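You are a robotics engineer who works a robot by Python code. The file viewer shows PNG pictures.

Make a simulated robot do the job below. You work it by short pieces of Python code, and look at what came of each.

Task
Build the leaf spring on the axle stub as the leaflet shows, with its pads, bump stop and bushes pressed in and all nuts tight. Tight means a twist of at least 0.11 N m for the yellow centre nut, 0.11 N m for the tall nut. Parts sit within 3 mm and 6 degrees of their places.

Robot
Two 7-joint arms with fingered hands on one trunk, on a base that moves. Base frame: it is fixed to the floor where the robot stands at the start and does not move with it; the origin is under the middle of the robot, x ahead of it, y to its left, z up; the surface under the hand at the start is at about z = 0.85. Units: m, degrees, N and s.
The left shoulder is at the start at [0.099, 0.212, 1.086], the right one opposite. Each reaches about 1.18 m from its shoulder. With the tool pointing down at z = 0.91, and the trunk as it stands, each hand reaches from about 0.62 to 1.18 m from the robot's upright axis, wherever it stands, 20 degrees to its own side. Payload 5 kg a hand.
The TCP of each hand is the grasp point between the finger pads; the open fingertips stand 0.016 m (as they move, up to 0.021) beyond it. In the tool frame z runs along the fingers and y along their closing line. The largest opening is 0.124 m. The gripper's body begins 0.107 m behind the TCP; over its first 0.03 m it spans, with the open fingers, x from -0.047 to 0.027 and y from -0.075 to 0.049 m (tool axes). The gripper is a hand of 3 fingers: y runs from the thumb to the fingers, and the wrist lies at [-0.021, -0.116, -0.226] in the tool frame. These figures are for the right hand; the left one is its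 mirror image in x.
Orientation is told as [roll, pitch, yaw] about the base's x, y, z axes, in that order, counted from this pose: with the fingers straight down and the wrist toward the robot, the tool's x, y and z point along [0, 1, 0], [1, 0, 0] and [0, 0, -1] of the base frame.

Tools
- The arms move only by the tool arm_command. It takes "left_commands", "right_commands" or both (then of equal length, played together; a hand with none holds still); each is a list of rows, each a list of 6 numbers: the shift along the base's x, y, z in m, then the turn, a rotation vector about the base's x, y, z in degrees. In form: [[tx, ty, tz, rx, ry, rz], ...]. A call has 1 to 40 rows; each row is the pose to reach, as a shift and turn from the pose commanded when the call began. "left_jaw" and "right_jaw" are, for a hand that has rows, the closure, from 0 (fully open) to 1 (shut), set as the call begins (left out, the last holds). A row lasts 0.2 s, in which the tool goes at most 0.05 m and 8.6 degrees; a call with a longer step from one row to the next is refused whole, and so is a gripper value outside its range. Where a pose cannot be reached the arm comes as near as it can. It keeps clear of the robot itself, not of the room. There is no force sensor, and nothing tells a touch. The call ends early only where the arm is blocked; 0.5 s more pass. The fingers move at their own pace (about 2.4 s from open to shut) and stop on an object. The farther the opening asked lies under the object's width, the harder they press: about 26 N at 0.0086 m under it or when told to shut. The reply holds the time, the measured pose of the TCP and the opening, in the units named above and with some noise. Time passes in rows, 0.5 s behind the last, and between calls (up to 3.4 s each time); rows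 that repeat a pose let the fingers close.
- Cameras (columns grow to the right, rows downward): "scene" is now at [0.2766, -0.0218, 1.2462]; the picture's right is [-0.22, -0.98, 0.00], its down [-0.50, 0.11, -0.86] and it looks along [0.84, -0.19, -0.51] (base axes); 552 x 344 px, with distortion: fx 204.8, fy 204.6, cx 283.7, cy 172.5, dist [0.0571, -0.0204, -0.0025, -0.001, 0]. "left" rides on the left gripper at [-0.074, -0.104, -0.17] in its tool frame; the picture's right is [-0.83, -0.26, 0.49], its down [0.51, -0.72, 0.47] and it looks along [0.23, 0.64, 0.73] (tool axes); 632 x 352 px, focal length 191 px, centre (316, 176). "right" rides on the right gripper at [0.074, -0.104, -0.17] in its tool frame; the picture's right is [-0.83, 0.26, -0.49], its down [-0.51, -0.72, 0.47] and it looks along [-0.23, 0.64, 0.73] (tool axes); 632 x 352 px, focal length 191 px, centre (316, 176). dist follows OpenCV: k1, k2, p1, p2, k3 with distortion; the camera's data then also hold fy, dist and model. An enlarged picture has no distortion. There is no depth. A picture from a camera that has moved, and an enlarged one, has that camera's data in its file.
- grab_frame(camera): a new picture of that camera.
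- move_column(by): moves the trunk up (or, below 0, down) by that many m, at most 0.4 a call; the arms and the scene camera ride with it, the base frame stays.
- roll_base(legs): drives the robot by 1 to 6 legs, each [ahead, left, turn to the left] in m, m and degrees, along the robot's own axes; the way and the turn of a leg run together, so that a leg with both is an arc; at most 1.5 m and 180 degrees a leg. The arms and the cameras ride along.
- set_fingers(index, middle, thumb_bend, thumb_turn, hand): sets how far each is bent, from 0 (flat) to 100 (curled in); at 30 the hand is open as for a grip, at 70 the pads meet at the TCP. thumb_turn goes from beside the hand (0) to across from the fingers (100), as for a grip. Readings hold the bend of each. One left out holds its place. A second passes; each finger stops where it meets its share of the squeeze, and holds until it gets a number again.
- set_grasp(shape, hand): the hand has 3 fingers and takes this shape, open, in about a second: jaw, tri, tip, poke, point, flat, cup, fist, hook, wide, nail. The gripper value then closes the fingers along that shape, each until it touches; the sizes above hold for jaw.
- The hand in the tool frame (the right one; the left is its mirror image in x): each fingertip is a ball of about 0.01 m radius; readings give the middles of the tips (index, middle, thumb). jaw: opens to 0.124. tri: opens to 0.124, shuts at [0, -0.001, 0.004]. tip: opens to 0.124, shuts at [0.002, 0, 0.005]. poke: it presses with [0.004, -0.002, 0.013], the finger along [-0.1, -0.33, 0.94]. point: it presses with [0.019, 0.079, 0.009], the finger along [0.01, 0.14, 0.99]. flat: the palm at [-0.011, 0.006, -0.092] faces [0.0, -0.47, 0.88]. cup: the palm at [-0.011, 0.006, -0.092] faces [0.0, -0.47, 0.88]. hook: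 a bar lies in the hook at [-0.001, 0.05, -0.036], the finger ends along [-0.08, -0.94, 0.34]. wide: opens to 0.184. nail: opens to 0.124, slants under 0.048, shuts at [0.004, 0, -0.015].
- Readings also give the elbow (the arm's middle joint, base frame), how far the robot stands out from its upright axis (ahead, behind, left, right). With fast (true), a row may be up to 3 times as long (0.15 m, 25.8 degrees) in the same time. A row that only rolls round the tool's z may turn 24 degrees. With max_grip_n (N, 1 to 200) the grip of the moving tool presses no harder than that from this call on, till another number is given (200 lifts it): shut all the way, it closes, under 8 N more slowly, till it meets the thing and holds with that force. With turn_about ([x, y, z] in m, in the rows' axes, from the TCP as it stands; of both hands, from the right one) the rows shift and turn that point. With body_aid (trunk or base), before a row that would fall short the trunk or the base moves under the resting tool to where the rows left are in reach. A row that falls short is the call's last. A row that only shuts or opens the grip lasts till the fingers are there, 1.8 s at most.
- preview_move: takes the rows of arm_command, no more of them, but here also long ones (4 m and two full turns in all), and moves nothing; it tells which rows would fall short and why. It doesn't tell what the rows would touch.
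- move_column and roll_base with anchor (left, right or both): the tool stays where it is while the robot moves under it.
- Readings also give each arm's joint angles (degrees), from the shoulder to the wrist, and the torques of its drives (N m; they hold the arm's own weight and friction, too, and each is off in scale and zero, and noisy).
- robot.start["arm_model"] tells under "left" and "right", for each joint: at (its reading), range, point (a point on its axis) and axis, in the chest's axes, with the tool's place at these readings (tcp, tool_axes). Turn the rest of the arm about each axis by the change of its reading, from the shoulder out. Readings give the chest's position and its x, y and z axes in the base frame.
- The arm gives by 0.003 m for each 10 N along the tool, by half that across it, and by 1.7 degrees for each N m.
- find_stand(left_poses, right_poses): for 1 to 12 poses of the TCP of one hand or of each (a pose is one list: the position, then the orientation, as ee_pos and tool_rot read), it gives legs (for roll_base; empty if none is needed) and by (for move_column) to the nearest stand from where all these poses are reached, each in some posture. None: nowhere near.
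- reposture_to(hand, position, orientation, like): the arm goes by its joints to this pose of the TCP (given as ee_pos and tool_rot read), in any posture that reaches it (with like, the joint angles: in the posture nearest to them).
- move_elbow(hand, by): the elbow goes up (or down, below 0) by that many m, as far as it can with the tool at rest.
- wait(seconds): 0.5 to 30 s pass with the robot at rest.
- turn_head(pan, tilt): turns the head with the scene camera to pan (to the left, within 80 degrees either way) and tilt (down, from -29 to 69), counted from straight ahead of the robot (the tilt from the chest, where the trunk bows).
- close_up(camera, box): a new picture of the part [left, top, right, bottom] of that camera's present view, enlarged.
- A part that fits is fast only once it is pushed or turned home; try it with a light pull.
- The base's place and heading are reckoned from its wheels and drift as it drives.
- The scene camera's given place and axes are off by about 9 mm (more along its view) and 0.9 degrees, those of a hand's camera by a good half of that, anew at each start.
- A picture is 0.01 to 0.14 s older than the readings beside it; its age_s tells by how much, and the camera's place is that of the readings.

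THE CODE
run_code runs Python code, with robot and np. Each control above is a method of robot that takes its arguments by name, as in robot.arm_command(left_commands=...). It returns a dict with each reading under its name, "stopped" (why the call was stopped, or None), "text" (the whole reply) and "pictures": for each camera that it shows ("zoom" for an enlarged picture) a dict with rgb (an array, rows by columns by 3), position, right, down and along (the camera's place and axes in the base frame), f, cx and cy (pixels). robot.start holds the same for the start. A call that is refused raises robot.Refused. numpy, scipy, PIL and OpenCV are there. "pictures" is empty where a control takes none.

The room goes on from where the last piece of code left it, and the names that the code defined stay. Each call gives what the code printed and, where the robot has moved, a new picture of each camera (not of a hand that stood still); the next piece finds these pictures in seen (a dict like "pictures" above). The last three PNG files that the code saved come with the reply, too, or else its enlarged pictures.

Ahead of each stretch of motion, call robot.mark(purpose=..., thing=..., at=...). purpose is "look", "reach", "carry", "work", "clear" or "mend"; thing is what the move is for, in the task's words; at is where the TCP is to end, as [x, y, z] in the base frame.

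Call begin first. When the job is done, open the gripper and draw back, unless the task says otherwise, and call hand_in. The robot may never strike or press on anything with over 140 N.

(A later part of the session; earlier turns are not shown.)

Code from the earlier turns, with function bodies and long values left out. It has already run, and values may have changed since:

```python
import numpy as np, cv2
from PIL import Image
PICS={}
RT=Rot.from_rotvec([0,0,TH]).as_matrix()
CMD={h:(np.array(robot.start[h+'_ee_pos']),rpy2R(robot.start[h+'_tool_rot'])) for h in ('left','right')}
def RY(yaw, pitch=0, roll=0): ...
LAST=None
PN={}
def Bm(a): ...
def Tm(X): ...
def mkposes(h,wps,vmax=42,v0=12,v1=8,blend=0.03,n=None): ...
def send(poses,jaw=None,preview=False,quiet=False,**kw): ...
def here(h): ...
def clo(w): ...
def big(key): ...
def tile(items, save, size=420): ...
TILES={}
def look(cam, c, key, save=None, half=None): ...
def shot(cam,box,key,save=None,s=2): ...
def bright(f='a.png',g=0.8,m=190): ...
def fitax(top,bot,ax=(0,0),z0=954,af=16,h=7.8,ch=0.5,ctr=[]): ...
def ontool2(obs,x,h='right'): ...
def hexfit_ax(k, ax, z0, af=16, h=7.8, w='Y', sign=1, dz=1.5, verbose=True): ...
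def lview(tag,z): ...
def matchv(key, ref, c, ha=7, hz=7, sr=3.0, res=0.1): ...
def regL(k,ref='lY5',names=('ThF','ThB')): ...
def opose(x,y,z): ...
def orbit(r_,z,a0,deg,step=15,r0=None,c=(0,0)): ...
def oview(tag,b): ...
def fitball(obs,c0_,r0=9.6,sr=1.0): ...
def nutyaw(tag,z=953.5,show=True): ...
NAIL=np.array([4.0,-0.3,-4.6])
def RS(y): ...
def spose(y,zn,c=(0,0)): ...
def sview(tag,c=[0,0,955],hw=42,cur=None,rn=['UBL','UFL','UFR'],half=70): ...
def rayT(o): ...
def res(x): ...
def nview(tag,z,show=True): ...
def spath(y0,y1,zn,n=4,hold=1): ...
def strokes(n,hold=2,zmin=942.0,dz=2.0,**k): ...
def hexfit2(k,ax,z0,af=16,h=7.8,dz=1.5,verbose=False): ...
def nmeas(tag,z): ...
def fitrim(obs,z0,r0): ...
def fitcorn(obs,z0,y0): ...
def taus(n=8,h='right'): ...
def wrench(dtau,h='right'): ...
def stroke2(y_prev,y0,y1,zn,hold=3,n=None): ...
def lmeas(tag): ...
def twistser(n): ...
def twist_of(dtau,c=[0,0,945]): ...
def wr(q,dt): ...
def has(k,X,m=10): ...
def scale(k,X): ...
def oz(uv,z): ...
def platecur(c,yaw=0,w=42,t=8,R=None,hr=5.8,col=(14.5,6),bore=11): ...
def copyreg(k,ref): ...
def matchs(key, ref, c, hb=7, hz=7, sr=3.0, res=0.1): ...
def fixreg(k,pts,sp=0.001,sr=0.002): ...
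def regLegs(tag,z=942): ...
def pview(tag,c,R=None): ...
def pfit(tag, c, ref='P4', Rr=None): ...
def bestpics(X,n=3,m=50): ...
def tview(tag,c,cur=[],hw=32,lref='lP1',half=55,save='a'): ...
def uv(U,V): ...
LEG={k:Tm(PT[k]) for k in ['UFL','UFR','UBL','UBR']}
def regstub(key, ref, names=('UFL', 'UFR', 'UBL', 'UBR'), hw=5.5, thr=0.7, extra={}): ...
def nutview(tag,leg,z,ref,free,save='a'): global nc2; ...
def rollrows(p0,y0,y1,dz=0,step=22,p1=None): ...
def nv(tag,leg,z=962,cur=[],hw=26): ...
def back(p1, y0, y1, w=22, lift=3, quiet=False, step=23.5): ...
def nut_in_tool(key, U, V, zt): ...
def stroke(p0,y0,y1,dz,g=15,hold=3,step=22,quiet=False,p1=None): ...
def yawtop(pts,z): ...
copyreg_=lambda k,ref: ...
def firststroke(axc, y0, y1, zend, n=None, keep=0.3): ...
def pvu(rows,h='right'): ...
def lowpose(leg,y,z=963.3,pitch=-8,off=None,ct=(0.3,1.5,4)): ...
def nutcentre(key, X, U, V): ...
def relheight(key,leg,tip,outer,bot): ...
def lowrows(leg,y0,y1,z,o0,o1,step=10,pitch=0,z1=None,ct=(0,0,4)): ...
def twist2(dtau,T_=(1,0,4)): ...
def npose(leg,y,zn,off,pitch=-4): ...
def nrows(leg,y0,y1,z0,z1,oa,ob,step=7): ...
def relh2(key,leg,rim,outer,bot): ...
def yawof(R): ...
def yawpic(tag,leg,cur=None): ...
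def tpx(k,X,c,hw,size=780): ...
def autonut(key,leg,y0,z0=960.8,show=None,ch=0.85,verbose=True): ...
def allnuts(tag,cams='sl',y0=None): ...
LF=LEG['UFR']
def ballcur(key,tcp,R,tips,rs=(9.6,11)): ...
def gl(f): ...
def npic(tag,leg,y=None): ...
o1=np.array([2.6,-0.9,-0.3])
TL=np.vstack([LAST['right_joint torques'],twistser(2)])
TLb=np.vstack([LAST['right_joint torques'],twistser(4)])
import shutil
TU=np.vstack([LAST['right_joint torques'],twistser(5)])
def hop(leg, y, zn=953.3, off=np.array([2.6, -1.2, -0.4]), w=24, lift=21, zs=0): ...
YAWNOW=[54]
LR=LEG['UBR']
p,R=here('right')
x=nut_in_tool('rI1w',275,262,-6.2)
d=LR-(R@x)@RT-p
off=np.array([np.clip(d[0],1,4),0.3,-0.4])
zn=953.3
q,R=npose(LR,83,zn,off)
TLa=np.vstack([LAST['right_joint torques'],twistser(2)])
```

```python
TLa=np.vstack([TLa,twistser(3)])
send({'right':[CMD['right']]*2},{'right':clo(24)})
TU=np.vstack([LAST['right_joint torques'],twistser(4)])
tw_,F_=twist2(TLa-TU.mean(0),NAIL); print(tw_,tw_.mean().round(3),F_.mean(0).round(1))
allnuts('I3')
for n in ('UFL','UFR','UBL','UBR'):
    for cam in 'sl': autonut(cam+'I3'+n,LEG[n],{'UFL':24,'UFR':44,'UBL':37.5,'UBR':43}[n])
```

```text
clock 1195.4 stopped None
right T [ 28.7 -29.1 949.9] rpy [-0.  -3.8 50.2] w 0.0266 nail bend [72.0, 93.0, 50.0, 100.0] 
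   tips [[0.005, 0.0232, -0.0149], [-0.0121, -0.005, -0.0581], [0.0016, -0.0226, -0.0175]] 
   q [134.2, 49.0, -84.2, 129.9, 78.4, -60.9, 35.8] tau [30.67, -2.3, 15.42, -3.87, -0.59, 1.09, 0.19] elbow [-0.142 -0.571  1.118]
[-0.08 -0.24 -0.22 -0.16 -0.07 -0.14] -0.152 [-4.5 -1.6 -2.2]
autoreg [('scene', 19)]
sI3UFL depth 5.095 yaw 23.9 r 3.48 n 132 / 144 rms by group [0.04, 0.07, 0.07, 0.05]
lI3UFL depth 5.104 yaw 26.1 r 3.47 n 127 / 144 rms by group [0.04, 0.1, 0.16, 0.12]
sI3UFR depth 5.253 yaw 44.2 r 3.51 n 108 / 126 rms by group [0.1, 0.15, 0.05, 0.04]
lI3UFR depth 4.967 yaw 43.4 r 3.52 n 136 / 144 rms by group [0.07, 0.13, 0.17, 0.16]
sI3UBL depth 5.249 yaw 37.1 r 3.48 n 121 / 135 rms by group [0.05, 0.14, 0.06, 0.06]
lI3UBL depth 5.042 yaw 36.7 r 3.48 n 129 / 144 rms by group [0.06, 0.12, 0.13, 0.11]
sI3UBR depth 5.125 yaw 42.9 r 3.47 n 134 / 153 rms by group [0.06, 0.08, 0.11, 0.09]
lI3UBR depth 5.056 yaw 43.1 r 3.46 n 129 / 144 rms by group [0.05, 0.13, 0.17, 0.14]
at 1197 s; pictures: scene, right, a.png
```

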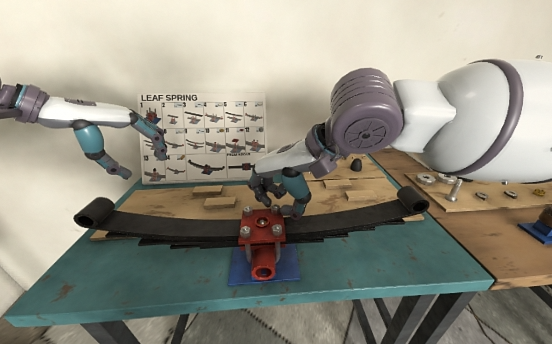

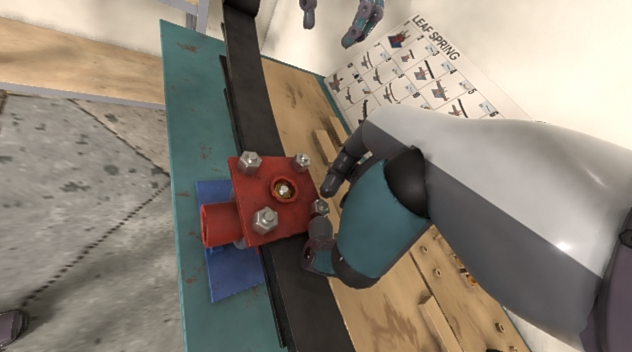

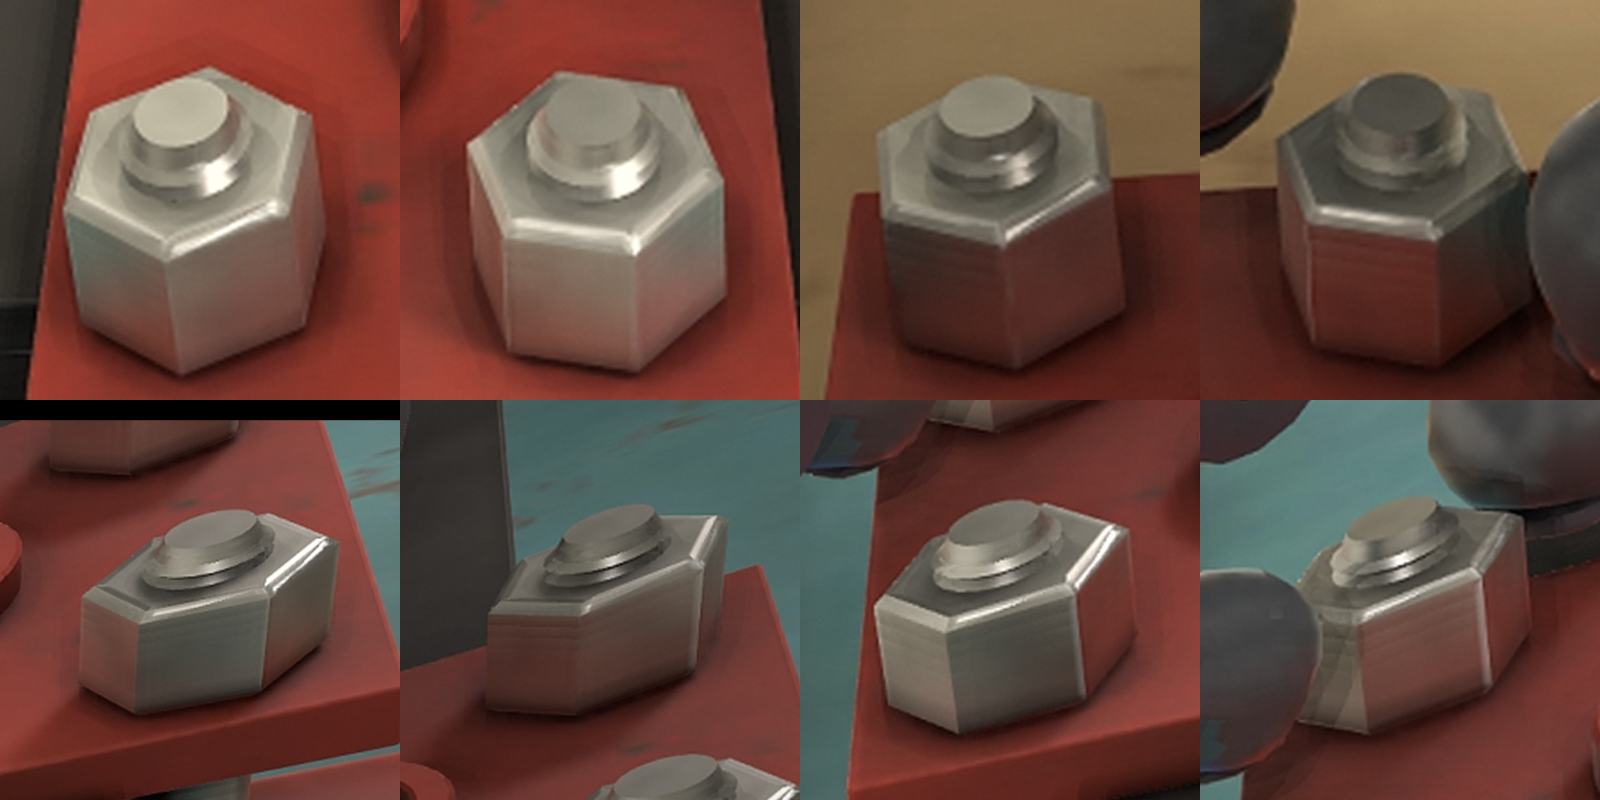

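```python
LL=LEG['UFL']; off=np.array([2.0,-0.3,-0.4])
hop(LL,64,off=off,zs=11)
look('right',LL,'rJ1w',half=40); npic('J1',LL,24); shutil.copy('a.png','b.png')
tile([('rJ1w',LL,16,[Bm(LL)])],'a',size=600); bright('a.png')
```

```text
clock 1199.3 stopped None
right T [-27.1  27.  960.7] rpy [ 0.3 -4.1 64. ] w 0.0253 nail bend [72.0, 93.0, 50.0, 100.0] 
   tips [[0.005, 0.0222, -0.0153], [-0.0128, -0.0037, -0.0573], [0.0016, -0.0226, -0.0175]] 
   q [134.7, 43.5, -83.1, 131.7, 84.1, -58.1, 29.0] tau [30.68, -1.61, 14.31, -4.28, -0.22, 1.27, 0.08] elbow [-0.11  -0.542  1.127]
autoreg [('scene', 23)]
at 1199 s; pictures: scene, right, b.png, a.png
```

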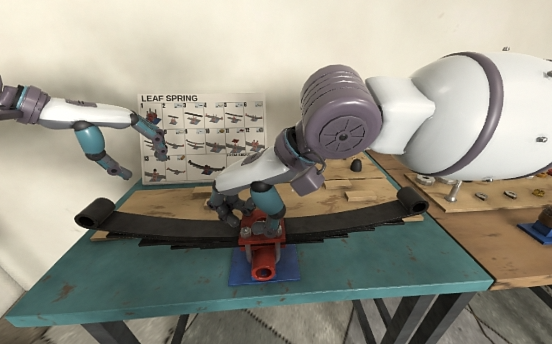

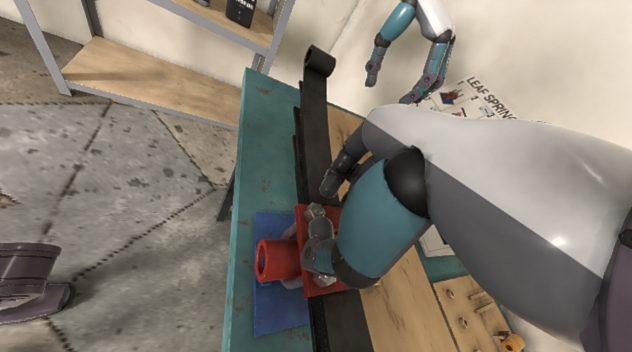

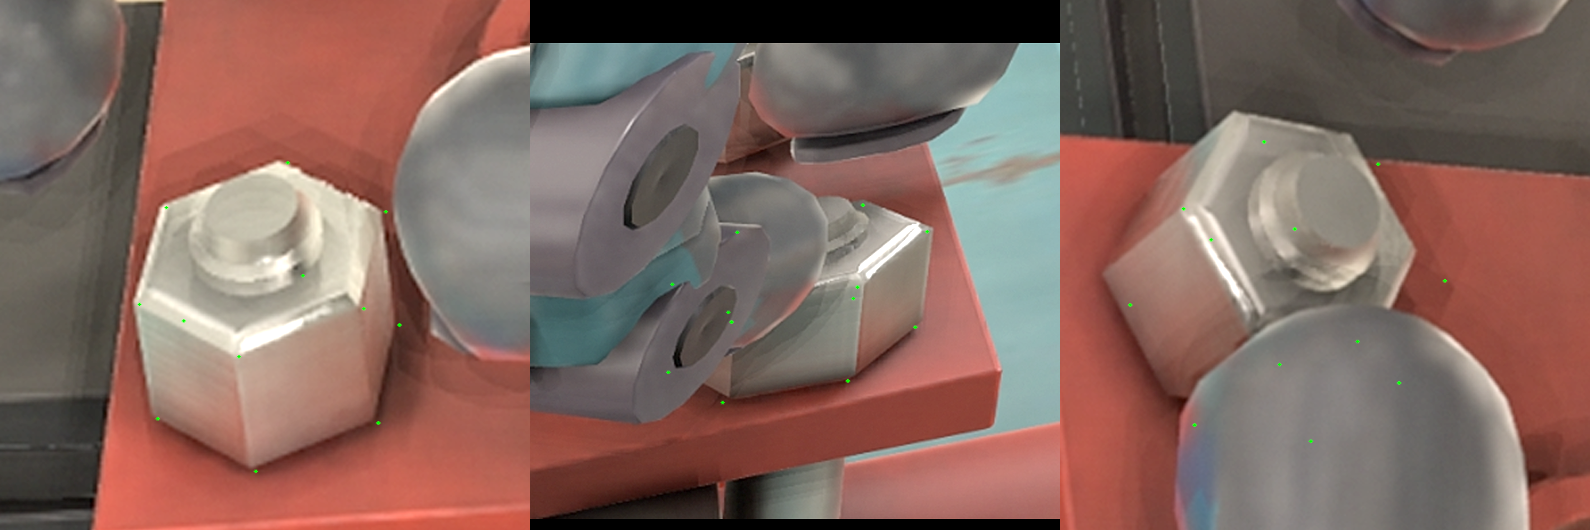

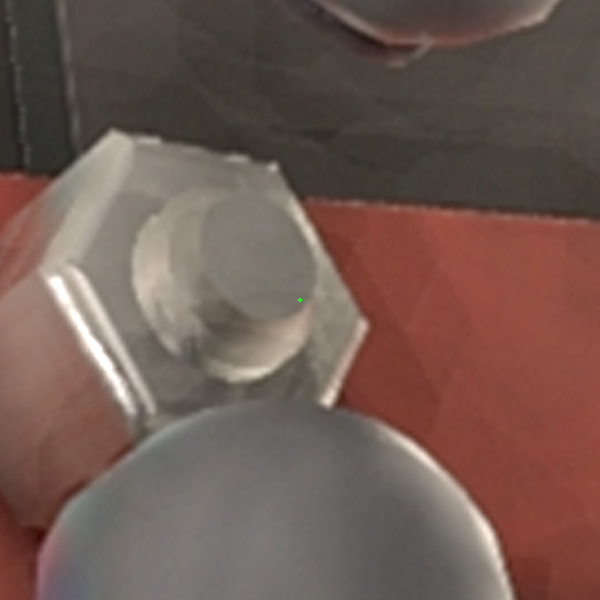

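```python
p,R=here('right')
x=nut_in_tool('rJ1w',258,257,-6.2); d=LL-(R@x)@RT-p; print(x,d.round(1))
off=np.array([np.clip(d[0],1,4),np.clip(d[1],-1.5,1),-0.4]); zn=953.3
q,R=npose(LL,64,zn,off)
send({'right':[(Bm(q+[0,0,z]),R) for z in (7,3,0.5,0)]},quiet=True)
robot.mark(purpose='work',thing='tall nut',at=list(Bm(npose(LL,35,zn,off)[0])))
send({'right':[(Bm(q),R)]*3+nrows(LL,64,35,zn,zn,off,off,step=5)},{'right':1.0},max_grip_n=200); YAWNOW[0]=35
TLa=np.vstack([LAST['right_joint torques'],twistser(2)]); print(TLa)
npic('J2',LL,24)
for k in ('sJ1','sJ2','lJ2'): autonut(k,LL,22)
```

```text
[ 3.4  1.7 -6.2] [ 0.6 -1.7 -0.5]
clock 1203.4 stopped None
right T [-25.9  27.4 950.2] rpy [ 0.1 -3.8 35.2] w 0.0076 nail bend [74.0, 100.0, 50.0, 100.0] 
   tips [[0.0057, 0.0131, -0.0139], [-0.0125, -0.0028, -0.0712], [-0.0021, -0.018, -0.0162]] 
   q [137.7, 38.9, -85.1, 137.3, 66.9, -74.0, 67.9] tau [29.16, -1.91, 12.84, -3.89, -0.47, 0.16, 0.49] elbow [-0.091 -0.507  1.145]
[[29.16 -1.91 12.84 -3.89 -0.47  0.16  0.49]
 [28.8  -4.17 13.1  -2.3   0.01  0.6   0.36]
 [27.96 -2.99 13.1  -1.95 -0.04  0.82  0.35]]
autoreg [('scene', 7)]
sJ1 depth 5.192 yaw 24.1 r 3.48 n 119 / 144 rms by group [0.08, 0.13, 0.06, 0.04]
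sJ2 depth 5.149 yaw 22.6 r 3.49 n 123 / 144 rms by group [0.09, 0.17, 0.12, 0.09]
lJ2 depth 5.064 yaw 24.7 r 3.53 n 118 / 135 rms by group [0.09, 0.16, 0.16, 0.14]
at 1204 s; pictures: scene, right, a.png
```

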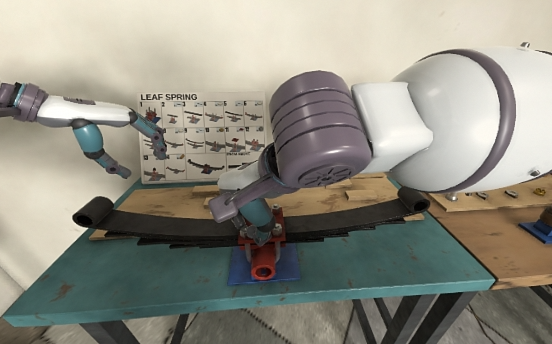

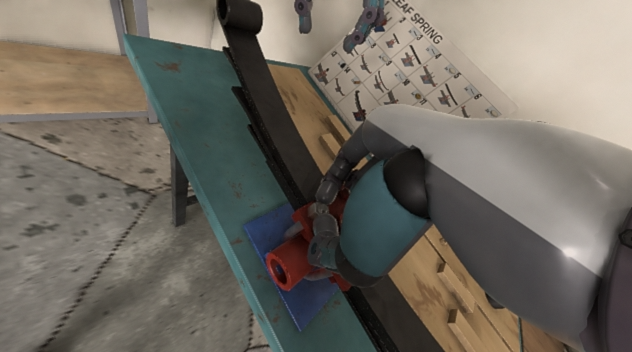

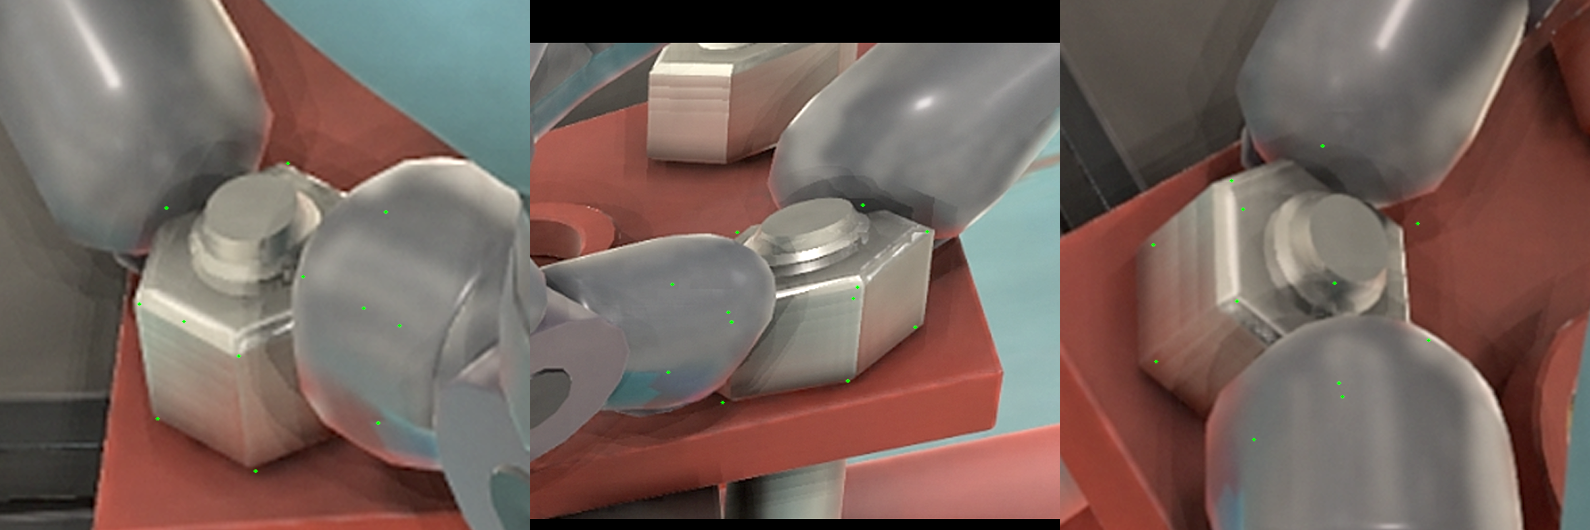

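```python
TLa=np.vstack([TLa,twistser(2)])
send({'right':[CMD['right']]*2},{'right':clo(24)},quiet=True)
TU=np.vstack([LAST['right_joint torques'],twistser(3)])
tw_,F_=twist2(TLa-TU.mean(0),NAIL); print(tw_,tw_.mean().round(3),F_.mean(0).round(1))
LB=LEG['UBL']; off=np.array([1.6,-0.8,-0.4])
hop(LB,77,off=off,zs=11)
look('right',LB,'rK1w',half=40); npic('K1',LB,37); shutil.copy('a.png','b.png')
tile([('rK1w',LB,16,[Bm(LB)])],'a',size=600); bright('a.png')
```

```text
[-0.48 -0.26 -0.2  -0.13 -0.19] -0.252 [-3.5 -0.  -1.5]
clock 1211.4 stopped None
right T [ 28.5  29.3 961.3] rpy [ 0.  -3.7 77. ] w 0.0266 nail bend [72.0, 93.0, 50.0, 100.0] 
   tips [[0.0039, 0.0226, -0.0156], [-0.0135, -0.0038, -0.0565], [0.0034, -0.0223, -0.0174]] 
   q [130.5, 41.2, -80.3, 120.0, 97.0, -58.4, 2.5] tau [34.11, -0.07, 15.89, -2.56, 0.01, 1.37, 0.08] elbow [-0.098 -0.526  1.103]
autoreg [('scene', 22)]
at 1211 s; pictures: scene, right, b.png, a.png
```

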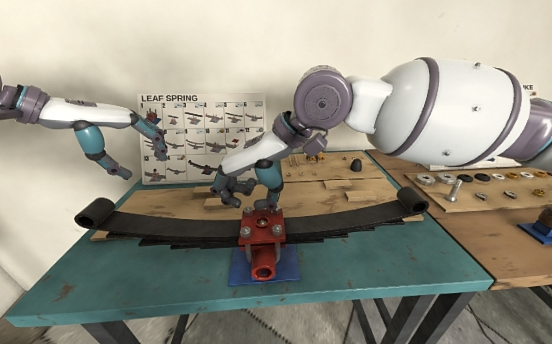

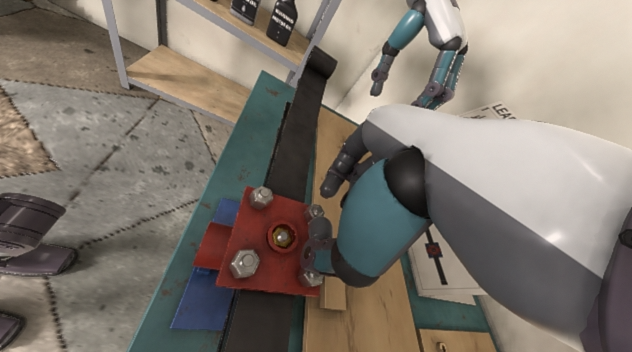

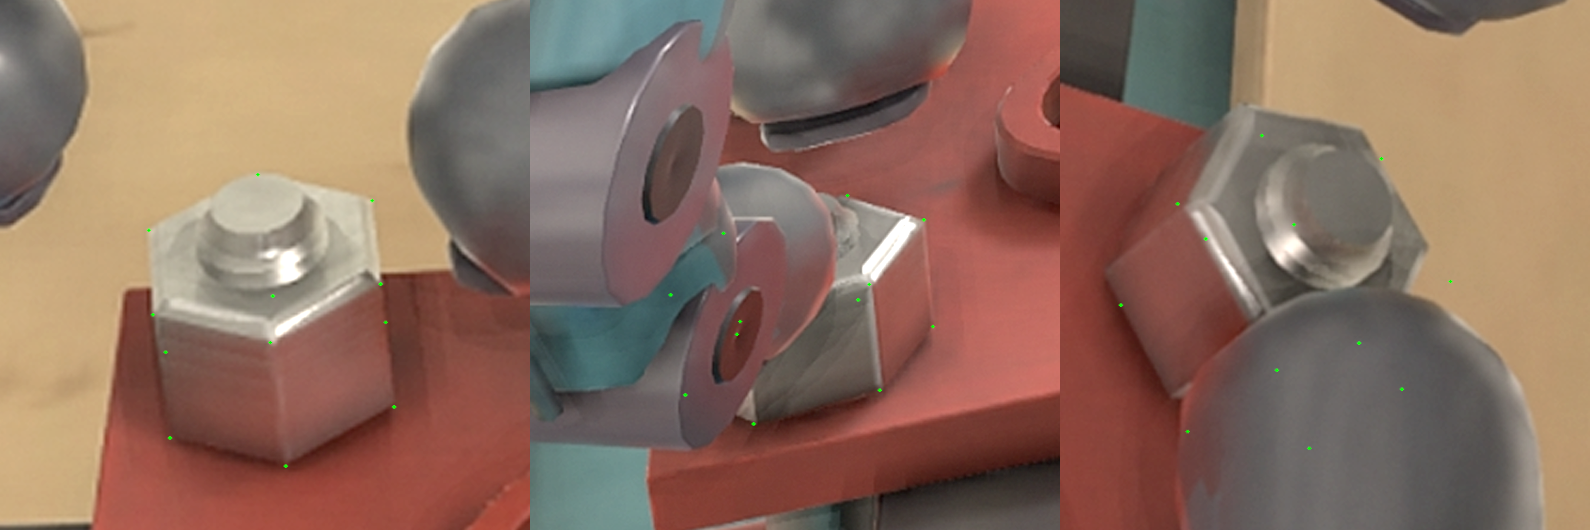

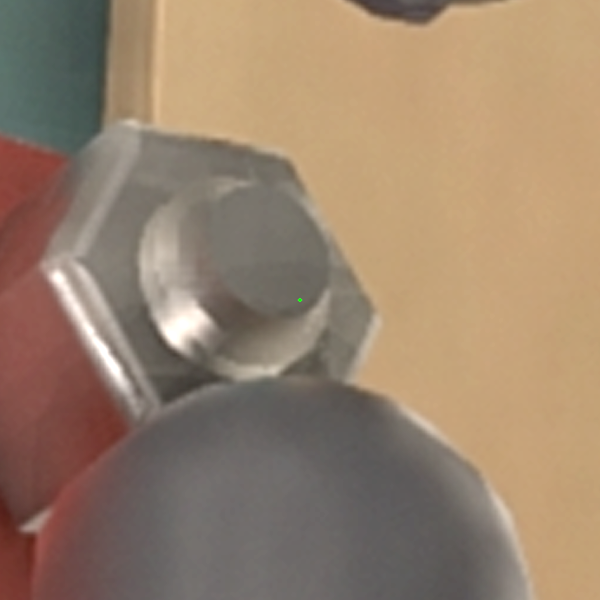

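```python
p,R=here('right')
x=nut_in_tool('rK1w',270,248,-6.2); d=LB-(R@x)@RT-p; print(x,d.round(1))
off=np.array([np.clip(d[0],1,4),-0.5,-0.4]); zn=953.3
q,R=npose(LB,77,zn,off)
send({'right':[(Bm(q+[0,0,z]),R) for z in (7,3,0.5,0)]},quiet=True)
robot.mark(purpose='work',thing='tall nut',at=list(Bm(npose(LB,48,zn,off)[0])))
send({'right':[(Bm(q),R)]*3+nrows(LB,77,48,zn,zn,off,off,step=5)},{'right':1.0},max_grip_n=200); YAWNOW[0]=48
TLa=np.vstack([LAST['right_joint torques'],twistser(2)]); print(TLa)
npic('K2',LB,37)
for k in ('sK1','sK2','lK2'): autonut(k,LB,35)
```

```text
[ 3.1  1.1 -6.2] [ 0.4 -1.8 -0.4]
clock 1215.7 stopped None
right T [ 30.3  26.3 953.3] rpy [ 0.3 -4.1 48.1] w 0.0114 nail bend [74.0, 97.0, 50.0, 100.0] 
   tips [[0.0058, 0.0158, -0.0152], [-0.011, -0.0046, -0.0636], [0.0022, -0.0182, -0.017]] 
   q [135.0, 41.1, -84.8, 128.0, 74.0, -63.1, 44.5] tau [29.03, 0.33, 12.05, -3.8, -0.32, -0.2, -0.13] elbow [-0.097 -0.523  1.13 ]
[[29.03  0.33 12.05 -3.8  -0.32 -0.2  -0.13]
 [30.16 -0.33 13.82 -4.22 -0.56 -0.62 -0.08]
 [29.97  0.02 13.23 -4.32 -0.43 -0.41  0.15]]
autoreg [('scene', 17)]
sK1 depth 5.191 yaw 37.2 r 3.46 n 114 / 135 rms by group [0.05, 0.12, 0.08, 0.04]
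sK2 depth 5.128 yaw 36.4 r 3.46 n 119 / 135 rms by group [0.07, 0.14, 0.12, 0.07]
lK2 depth 4.994 yaw 36.5 r 3.47 n 124 / 144 rms by group [0.05, 0.14, 0.17, 0.1]
at 1217 s; pictures: scene, right, a.png
```

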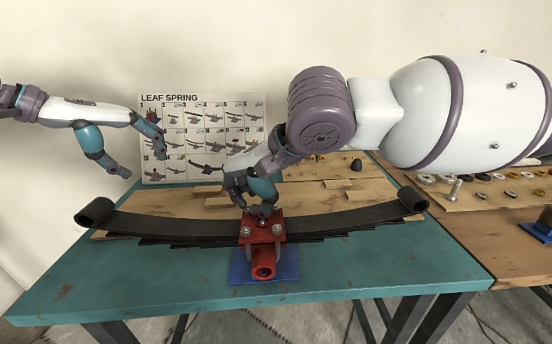

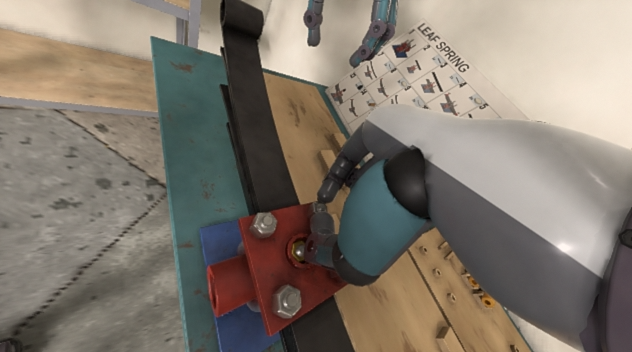

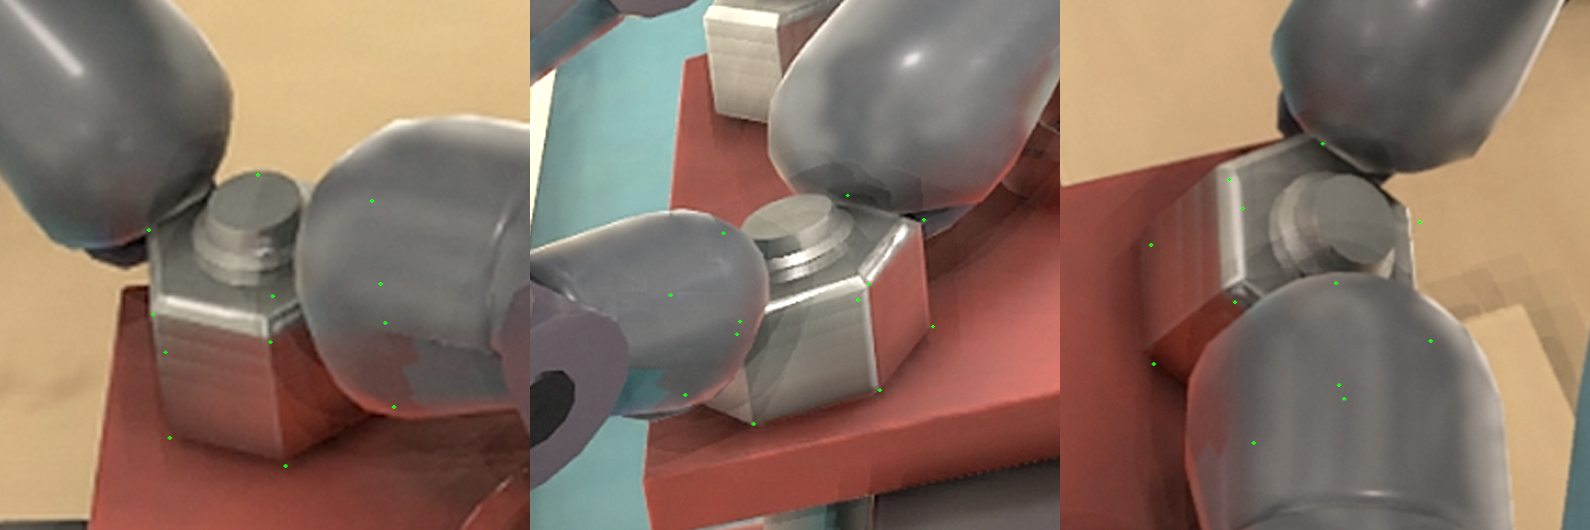

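```python
send({'right':[CMD['right']]*2},{'right':clo(25)},quiet=True)
TU=np.vstack([LAST['right_joint torques'],twistser(2)]); print(Tm(LAST['right_ee_pos']).round(1))
tw_,F_=twist2(TLa-TU.mean(0),NAIL); print(tw_,tw_.mean().round(3),F_.mean(0).round(1))
o2=np.array([3.2,-1.0,-0.4])
robot.mark(purpose='mend',thing='tall nut',at=list(Bm(npose(LB,137,953.0,o2)[0])))
rows=nrows(LB,48,70,zn,zn+9,off,off,step=8)+nrows(LB,70,118,zn+9,zn+9,off,o2,step=8.3)+nrows(LB,118,137,zn+9,953.5,o2,o2,step=6)
send({'right':rows+[(Bm(npose(LB,137,953.0,o2)[0]),RY(137,-4))]}); YAWNOW[0]=137
look('right',LB,'rK3w',half=40); npic('K3',LB,37); shutil.copy('a.png','b.png')
tile([('rK3w',LB,16,[Bm(LB)])],'a',size=600); bright('a.png')
```

```text
[ 29.7  26.5 951.2]
[ 0.02 -0.15 -0.36] -0.163 [-0.3 -4.6 -2.5]
clock 1222.4 stopped None
right T [ 27.6  33.1 949.1] rpy [  0.3  -4.  137.1] w 0.0257 nail bend [71.0, 93.0, 50.0, 100.0] 
   tips [[0.0041, 0.0234, -0.0135], [-0.0133, -0.005, -0.0569], [0.0024, -0.0242, -0.0155]] 
   q [123.2, 28.0, -73.7, 99.6, 126.4, -87.0, -62.6] tau [39.29, -1.01, 15.77, -0.81, 1.11, 0.38, 0.07] elbow [-0.036 -0.433  1.052]
autoreg [('scene', 19)]
at 1222 s; pictures: scene, right, b.png, a.png
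```

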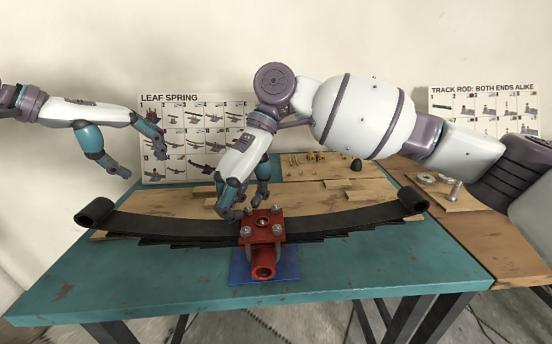

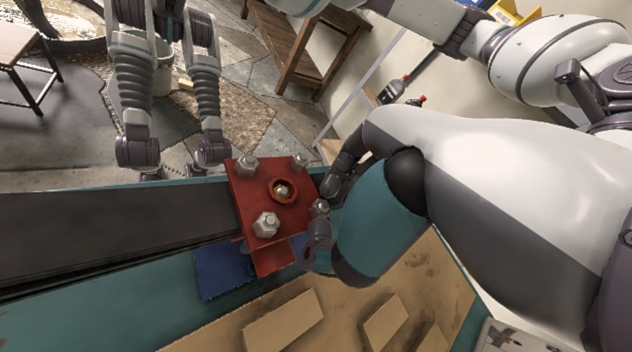

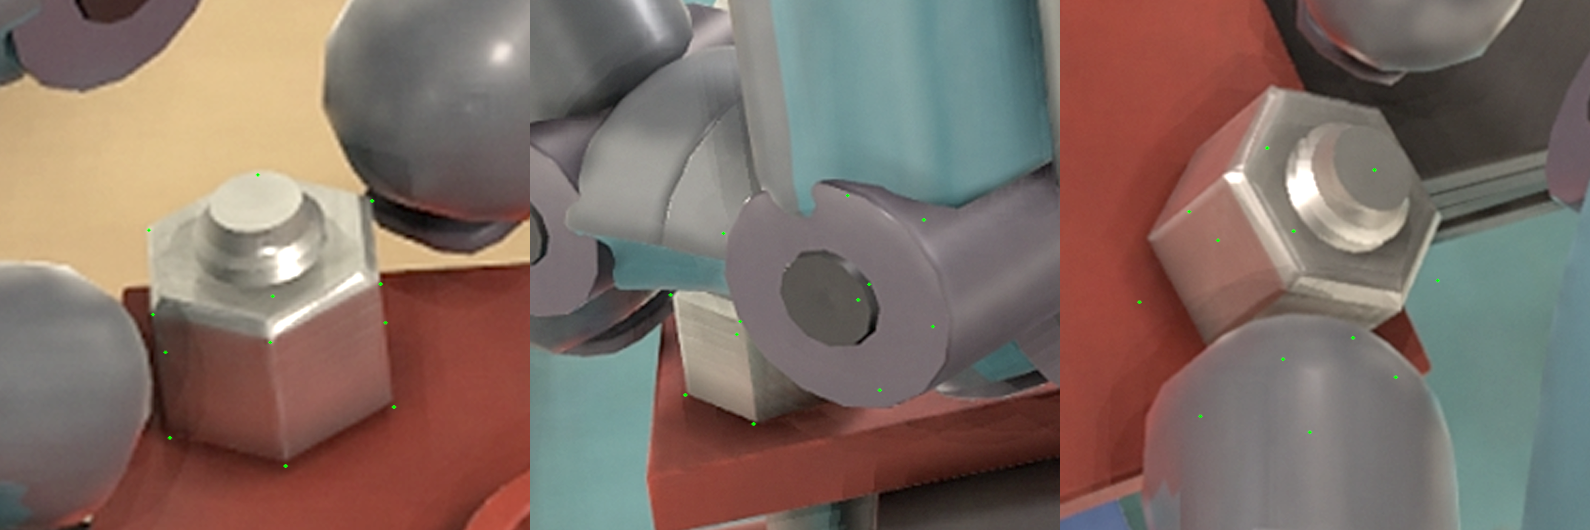

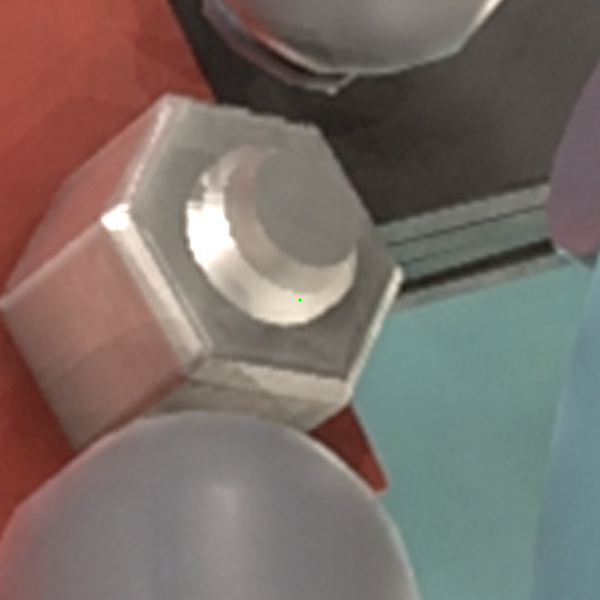

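```python
p,R=here('right')
x=nut_in_tool('rK3w',310,205,-17.8); d=LB-(R@x)@RT-p; print(x,d.round(1))
o2=np.array([np.clip(d[0],2,5),np.clip(d[1],-2,0.5),-0.4]); o3=o2+[-0.6,0,0]; zn=953.0
q,R=npose(LB,137,zn,o2)
robot.mark(purpose='work',thing='tall nut',at=list(Bm(npose(LB,108,zn,o3)[0])))
send({'right':[(Bm(q),R)]*4+nrows(LB,137,108,zn,zn,o2,o3,step=5)},{'right':1.0},max_grip_n=200); YAWNOW[0]=108
TLa=np.vstack([LAST['right_joint torques'],twistser(3)]); print(TLa)
npic('K4',LB,37)
for k in ('sK3','sK4'): autonut(k,LB,35)
```

```text
[  3.1   1.5 -17.8] [ 3.2 -2.3 -0.7]
clock 1225.3 stopped None
right T [ 28.9  33.  950.6] rpy [  0.   -3.8 108.1] w 0.0082 nail bend [74.0, 100.0, 50.0, 100.0] 
   tips [[0.0062, 0.0138, -0.014], [-0.013, -0.0025, -0.0712], [-0.0009, -0.0173, -0.0161]] 
   q [125.9, 35.8, -76.3, 109.4, 117.1, -69.0, -36.8] tau [35.56, 2.62, 15.37, -2.67, 0.04, 0.49, -0.08] elbow [-0.072 -0.486  1.068]
[[35.56  2.62 15.37 -2.67  0.04  0.49 -0.08]
 [35.35  1.94 15.61 -2.75  0.14  0.28  0.28]
 [35.75  2.19 16.   -2.99  0.11  0.21  0.16]
 [36.01  0.42 15.26 -2.4   0.34  0.09  0.24]]
autoreg [('scene', 11)]
sK3 depth 5.152 yaw 36.4 r 3.46 n 128 / 135 rms by group [0.06, 0.13, 0.09, 0.06]
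sK4 depth 5.182 yaw 36.8 r 3.46 n 125 / 135 rms by group [0.05, 0.14, 0.12, 0.06]
at 1227 s; pictures: scene, right, a.png
```

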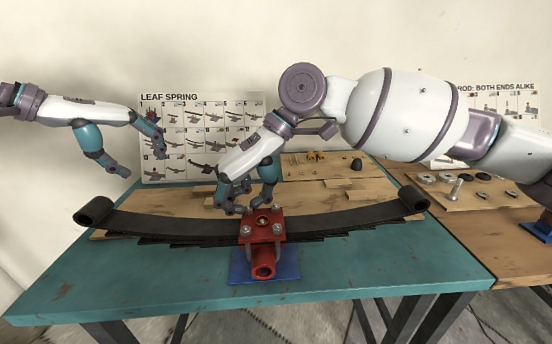

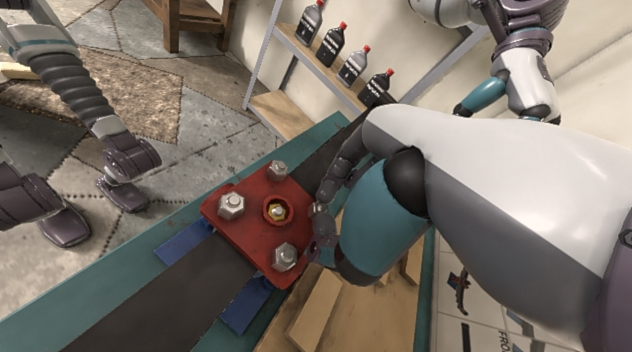

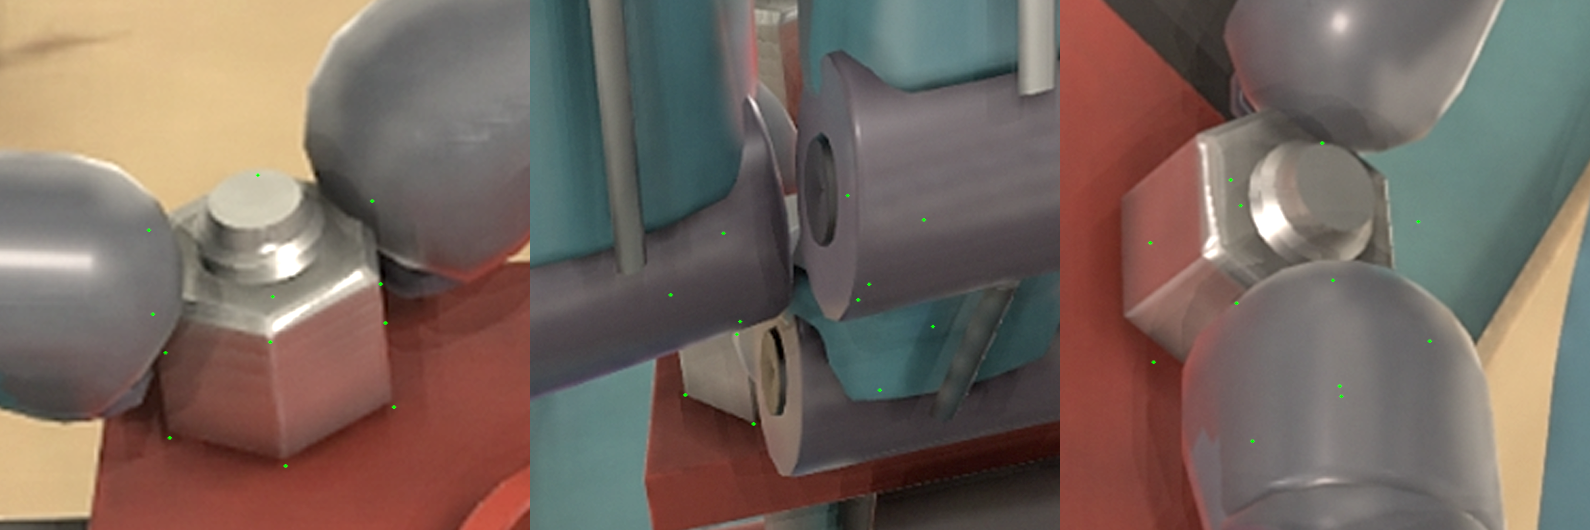

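```python
TLa=np.vstack([TLa,twistser(2)])
robot.mark(purpose='clear',thing='tall nut',at=list(Bm(here('right')[0]+[0,0,30])))
send({'right':[CMD['right']]*2},{'right':clo(26)},quiet=True)
TU=np.vstack([LAST['right_joint torques'],twistser(4)]); print(TU)
tw_,F_=twist2(TLa-TU.mean(0),NAIL); print(tw_,tw_.mean().round(3),F_.mean(0).round(1))
npic('K5',LB,37); autonut('sK5',LB,36);
print([k for k in PICS if 'leaf' in k.lower() or 'LF' in k or 'lf' in k])
```

```text
[[36.83 -0.05 17.2  -1.65  1.01  0.9   0.13]
 [37.39 -1.36 16.25 -2.01  0.82  0.91  0.04]
 [36.45 -0.23 17.2  -2.23  0.87  0.9   0.17]
 [36.2  -0.79 16.6  -1.48  0.83  0.84  0.24]
 [35.63 -0.19 17.48 -1.01  0.82  0.99 -0.02]]
[ 0.05 -0.37 -0.23 -0.27 -0.16 -0.15] -0.188 [ 1.  -3.2 -2.1]
autoreg [('scene', 10)]
sK5 depth 5.172 yaw 37.0 r 3.45 n 115 / 135 rms by group [0.06, 0.12, 0.07, 0.06]
['leafl', 'leafr']
at 1232 s; pictures: scene, right, a.png
```

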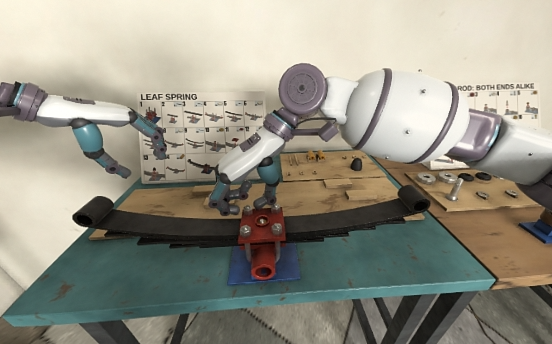

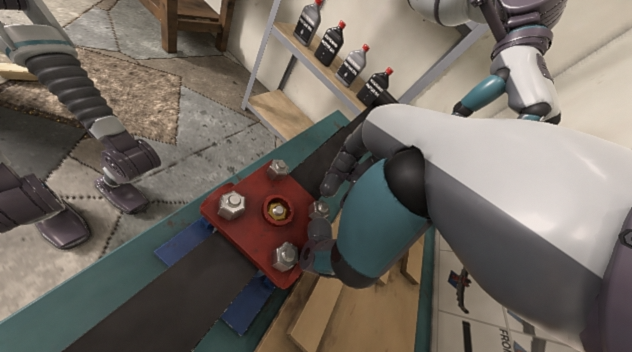

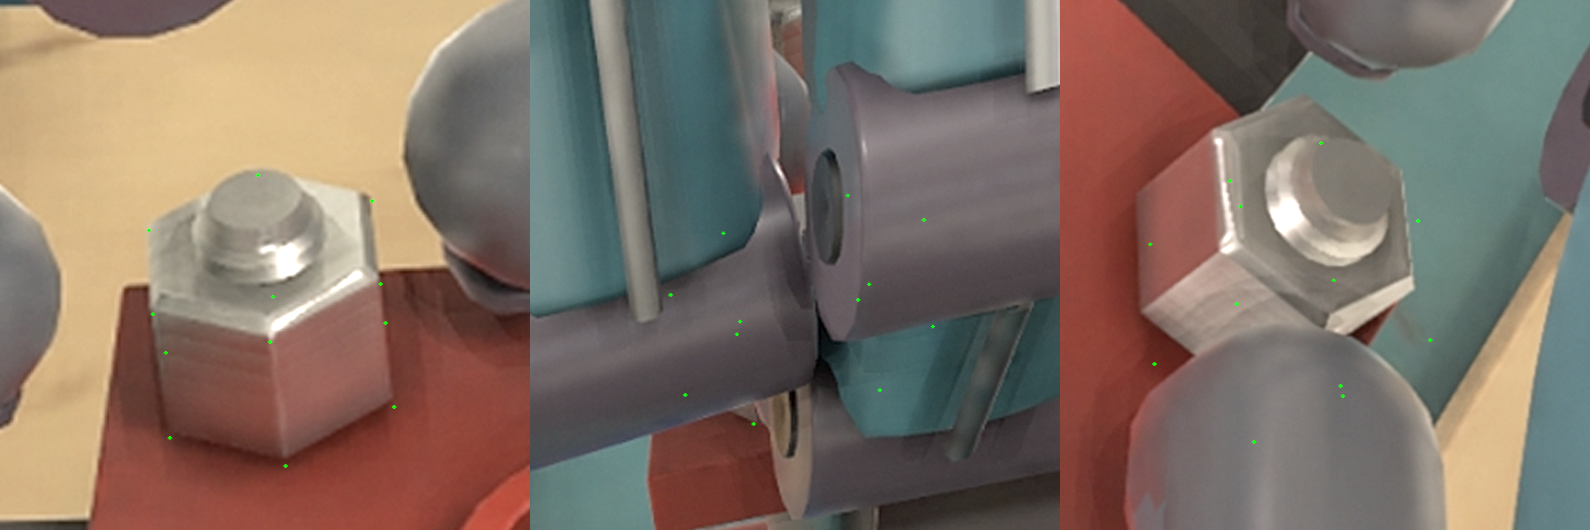

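```python
Image.fromarray(np.hstack([big('leafl'),big('leafr')])).resize((1600,int(1600*big('leafl').shape[0]/(2*big('leafl').shape[1])))).save('a.png')
print(big('leafl').shape)
cB=np.array([355,-327,880.])
tile([(k,cB,38,[]) for k in ('rBS1','sBS1','lBS1')],'b',size=530); bright('b.png')
tile([(k,cB,38,[]) for k in ('rBS2',)],'c',size=530); bright('c.png')
```

```text
Traceback (most recent call last):
  File "code529", line 1, in <module>
    Image.fromarray(np.hstack([big('leafl'),big('leafr')])).resize((1600,int(1600*big('leafl').shape[0]/(2*big('leafl').shape[1])))).save('a.png')
                    ~~~~~~~~~^^^^^^^^^^^^^^^^^^^^^^^^^^^^^
ValueError: all the input array dimensions except for the concatenation axis must match exactly, but along dimension 0, the array at index 0 has size 694 and the array at index 1 has size 704
at 1232 s; pictures: none, as the robot has not moved
```

```python
shot('scene',[136,88,272,190],'leafS'); Image.fromarray(big('leafS')).save('a.png')
cB=np.array([355,-327,880.])
tile([(k,cB,38,[]) for k in ('rBS1','sBS1','lBS1','rBS2')],'b',size=400); bright('b.png')
Image.fromarray(big('leafl')).save('c.png')
```

```text
at 1232 s; pictures: a.png, b.png, c.png
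```

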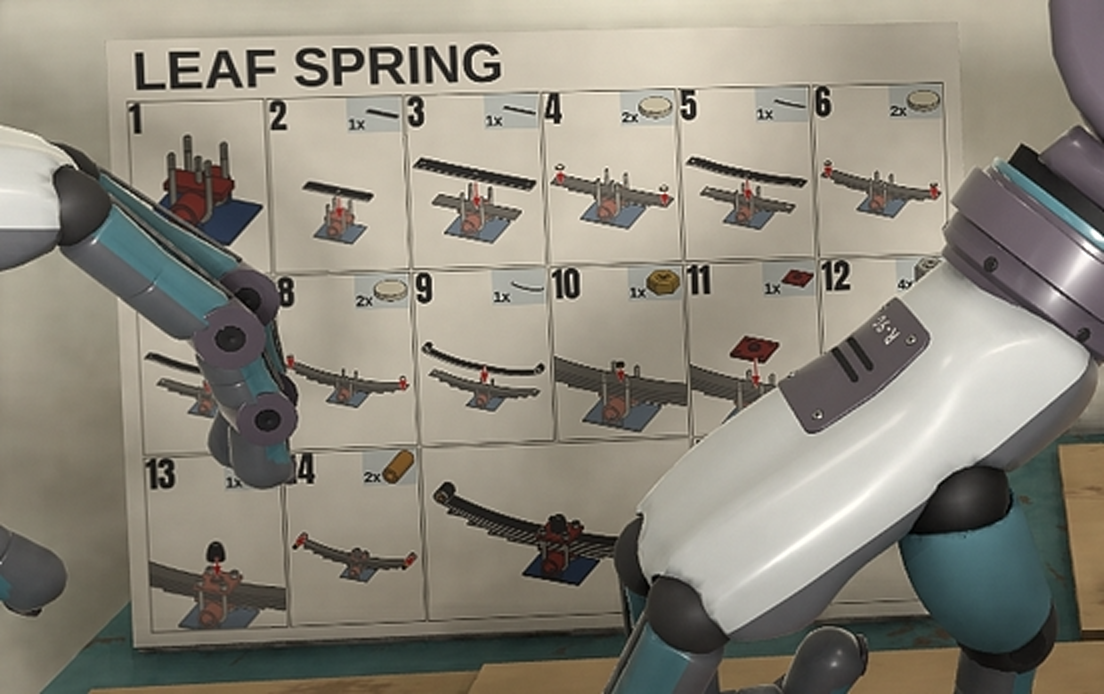

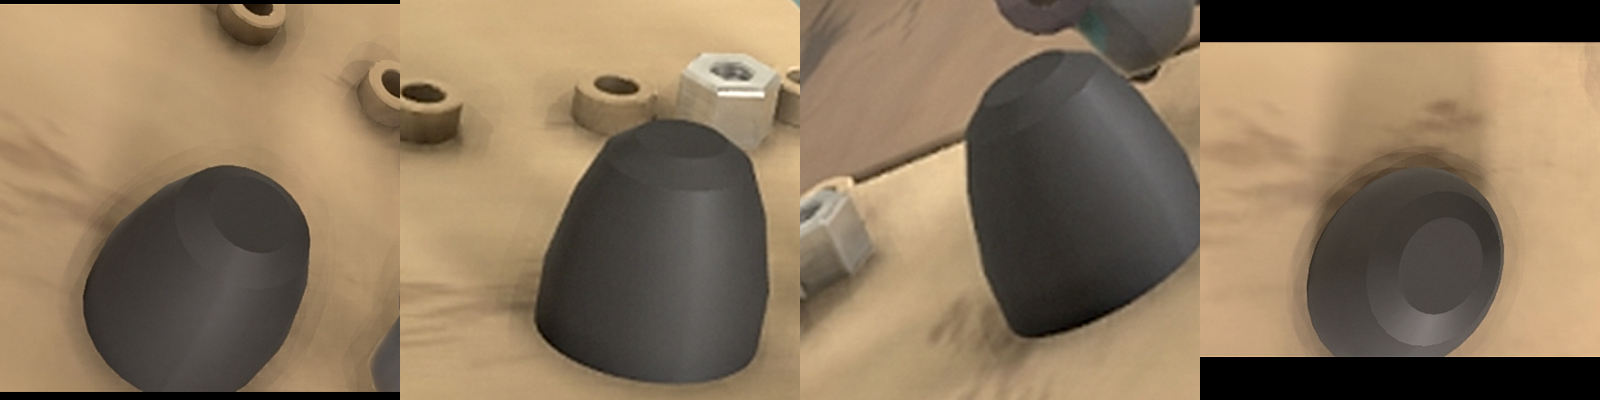

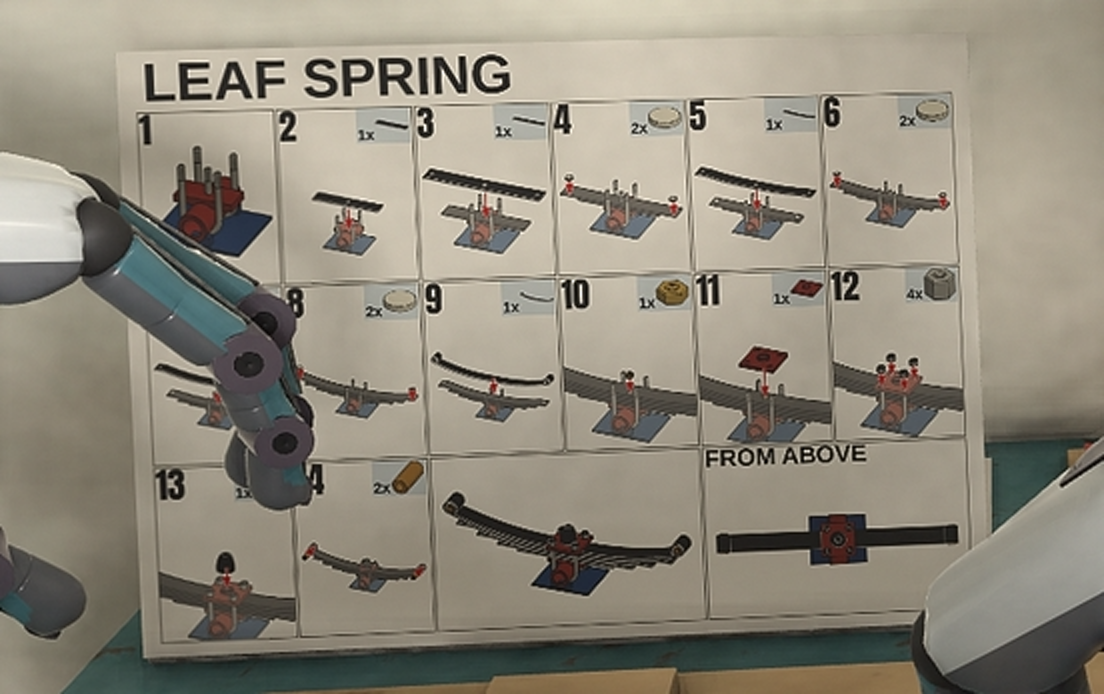

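```python
print([(k,PICS[k]['pose'],PICS[k]['pose'] in PN) for k in ('rBS1','sBS1','lBS1','rBS2','rBU1','sBU1','lBU1','rBU2')])
tile([(k,cB,36,[]) for k in ('rBS1','sBS1')],'a',size=790); bright('a.png'); TA=dict(TILES)
tile([(k,cB,38,[]) for k in ('lBS1','rBS2')],'b',size=790); bright('b.png'); TB=dict(TILES)
```

```text
[('rBS1', 'right@972.4', True), ('sBS1', 'scene@972.4', True), ('lBS1', 'left@972.4', True), ('rBS2', 'right@1058.6', True), ('rBU1', 'right@972.4', True), ('sBU1', 'scene@972.4', True), ('lBU1', 'left@972.4', True), ('rBU2', 'right@1058.6', True)]
at 1232 s; pictures: a.png, b.png
```

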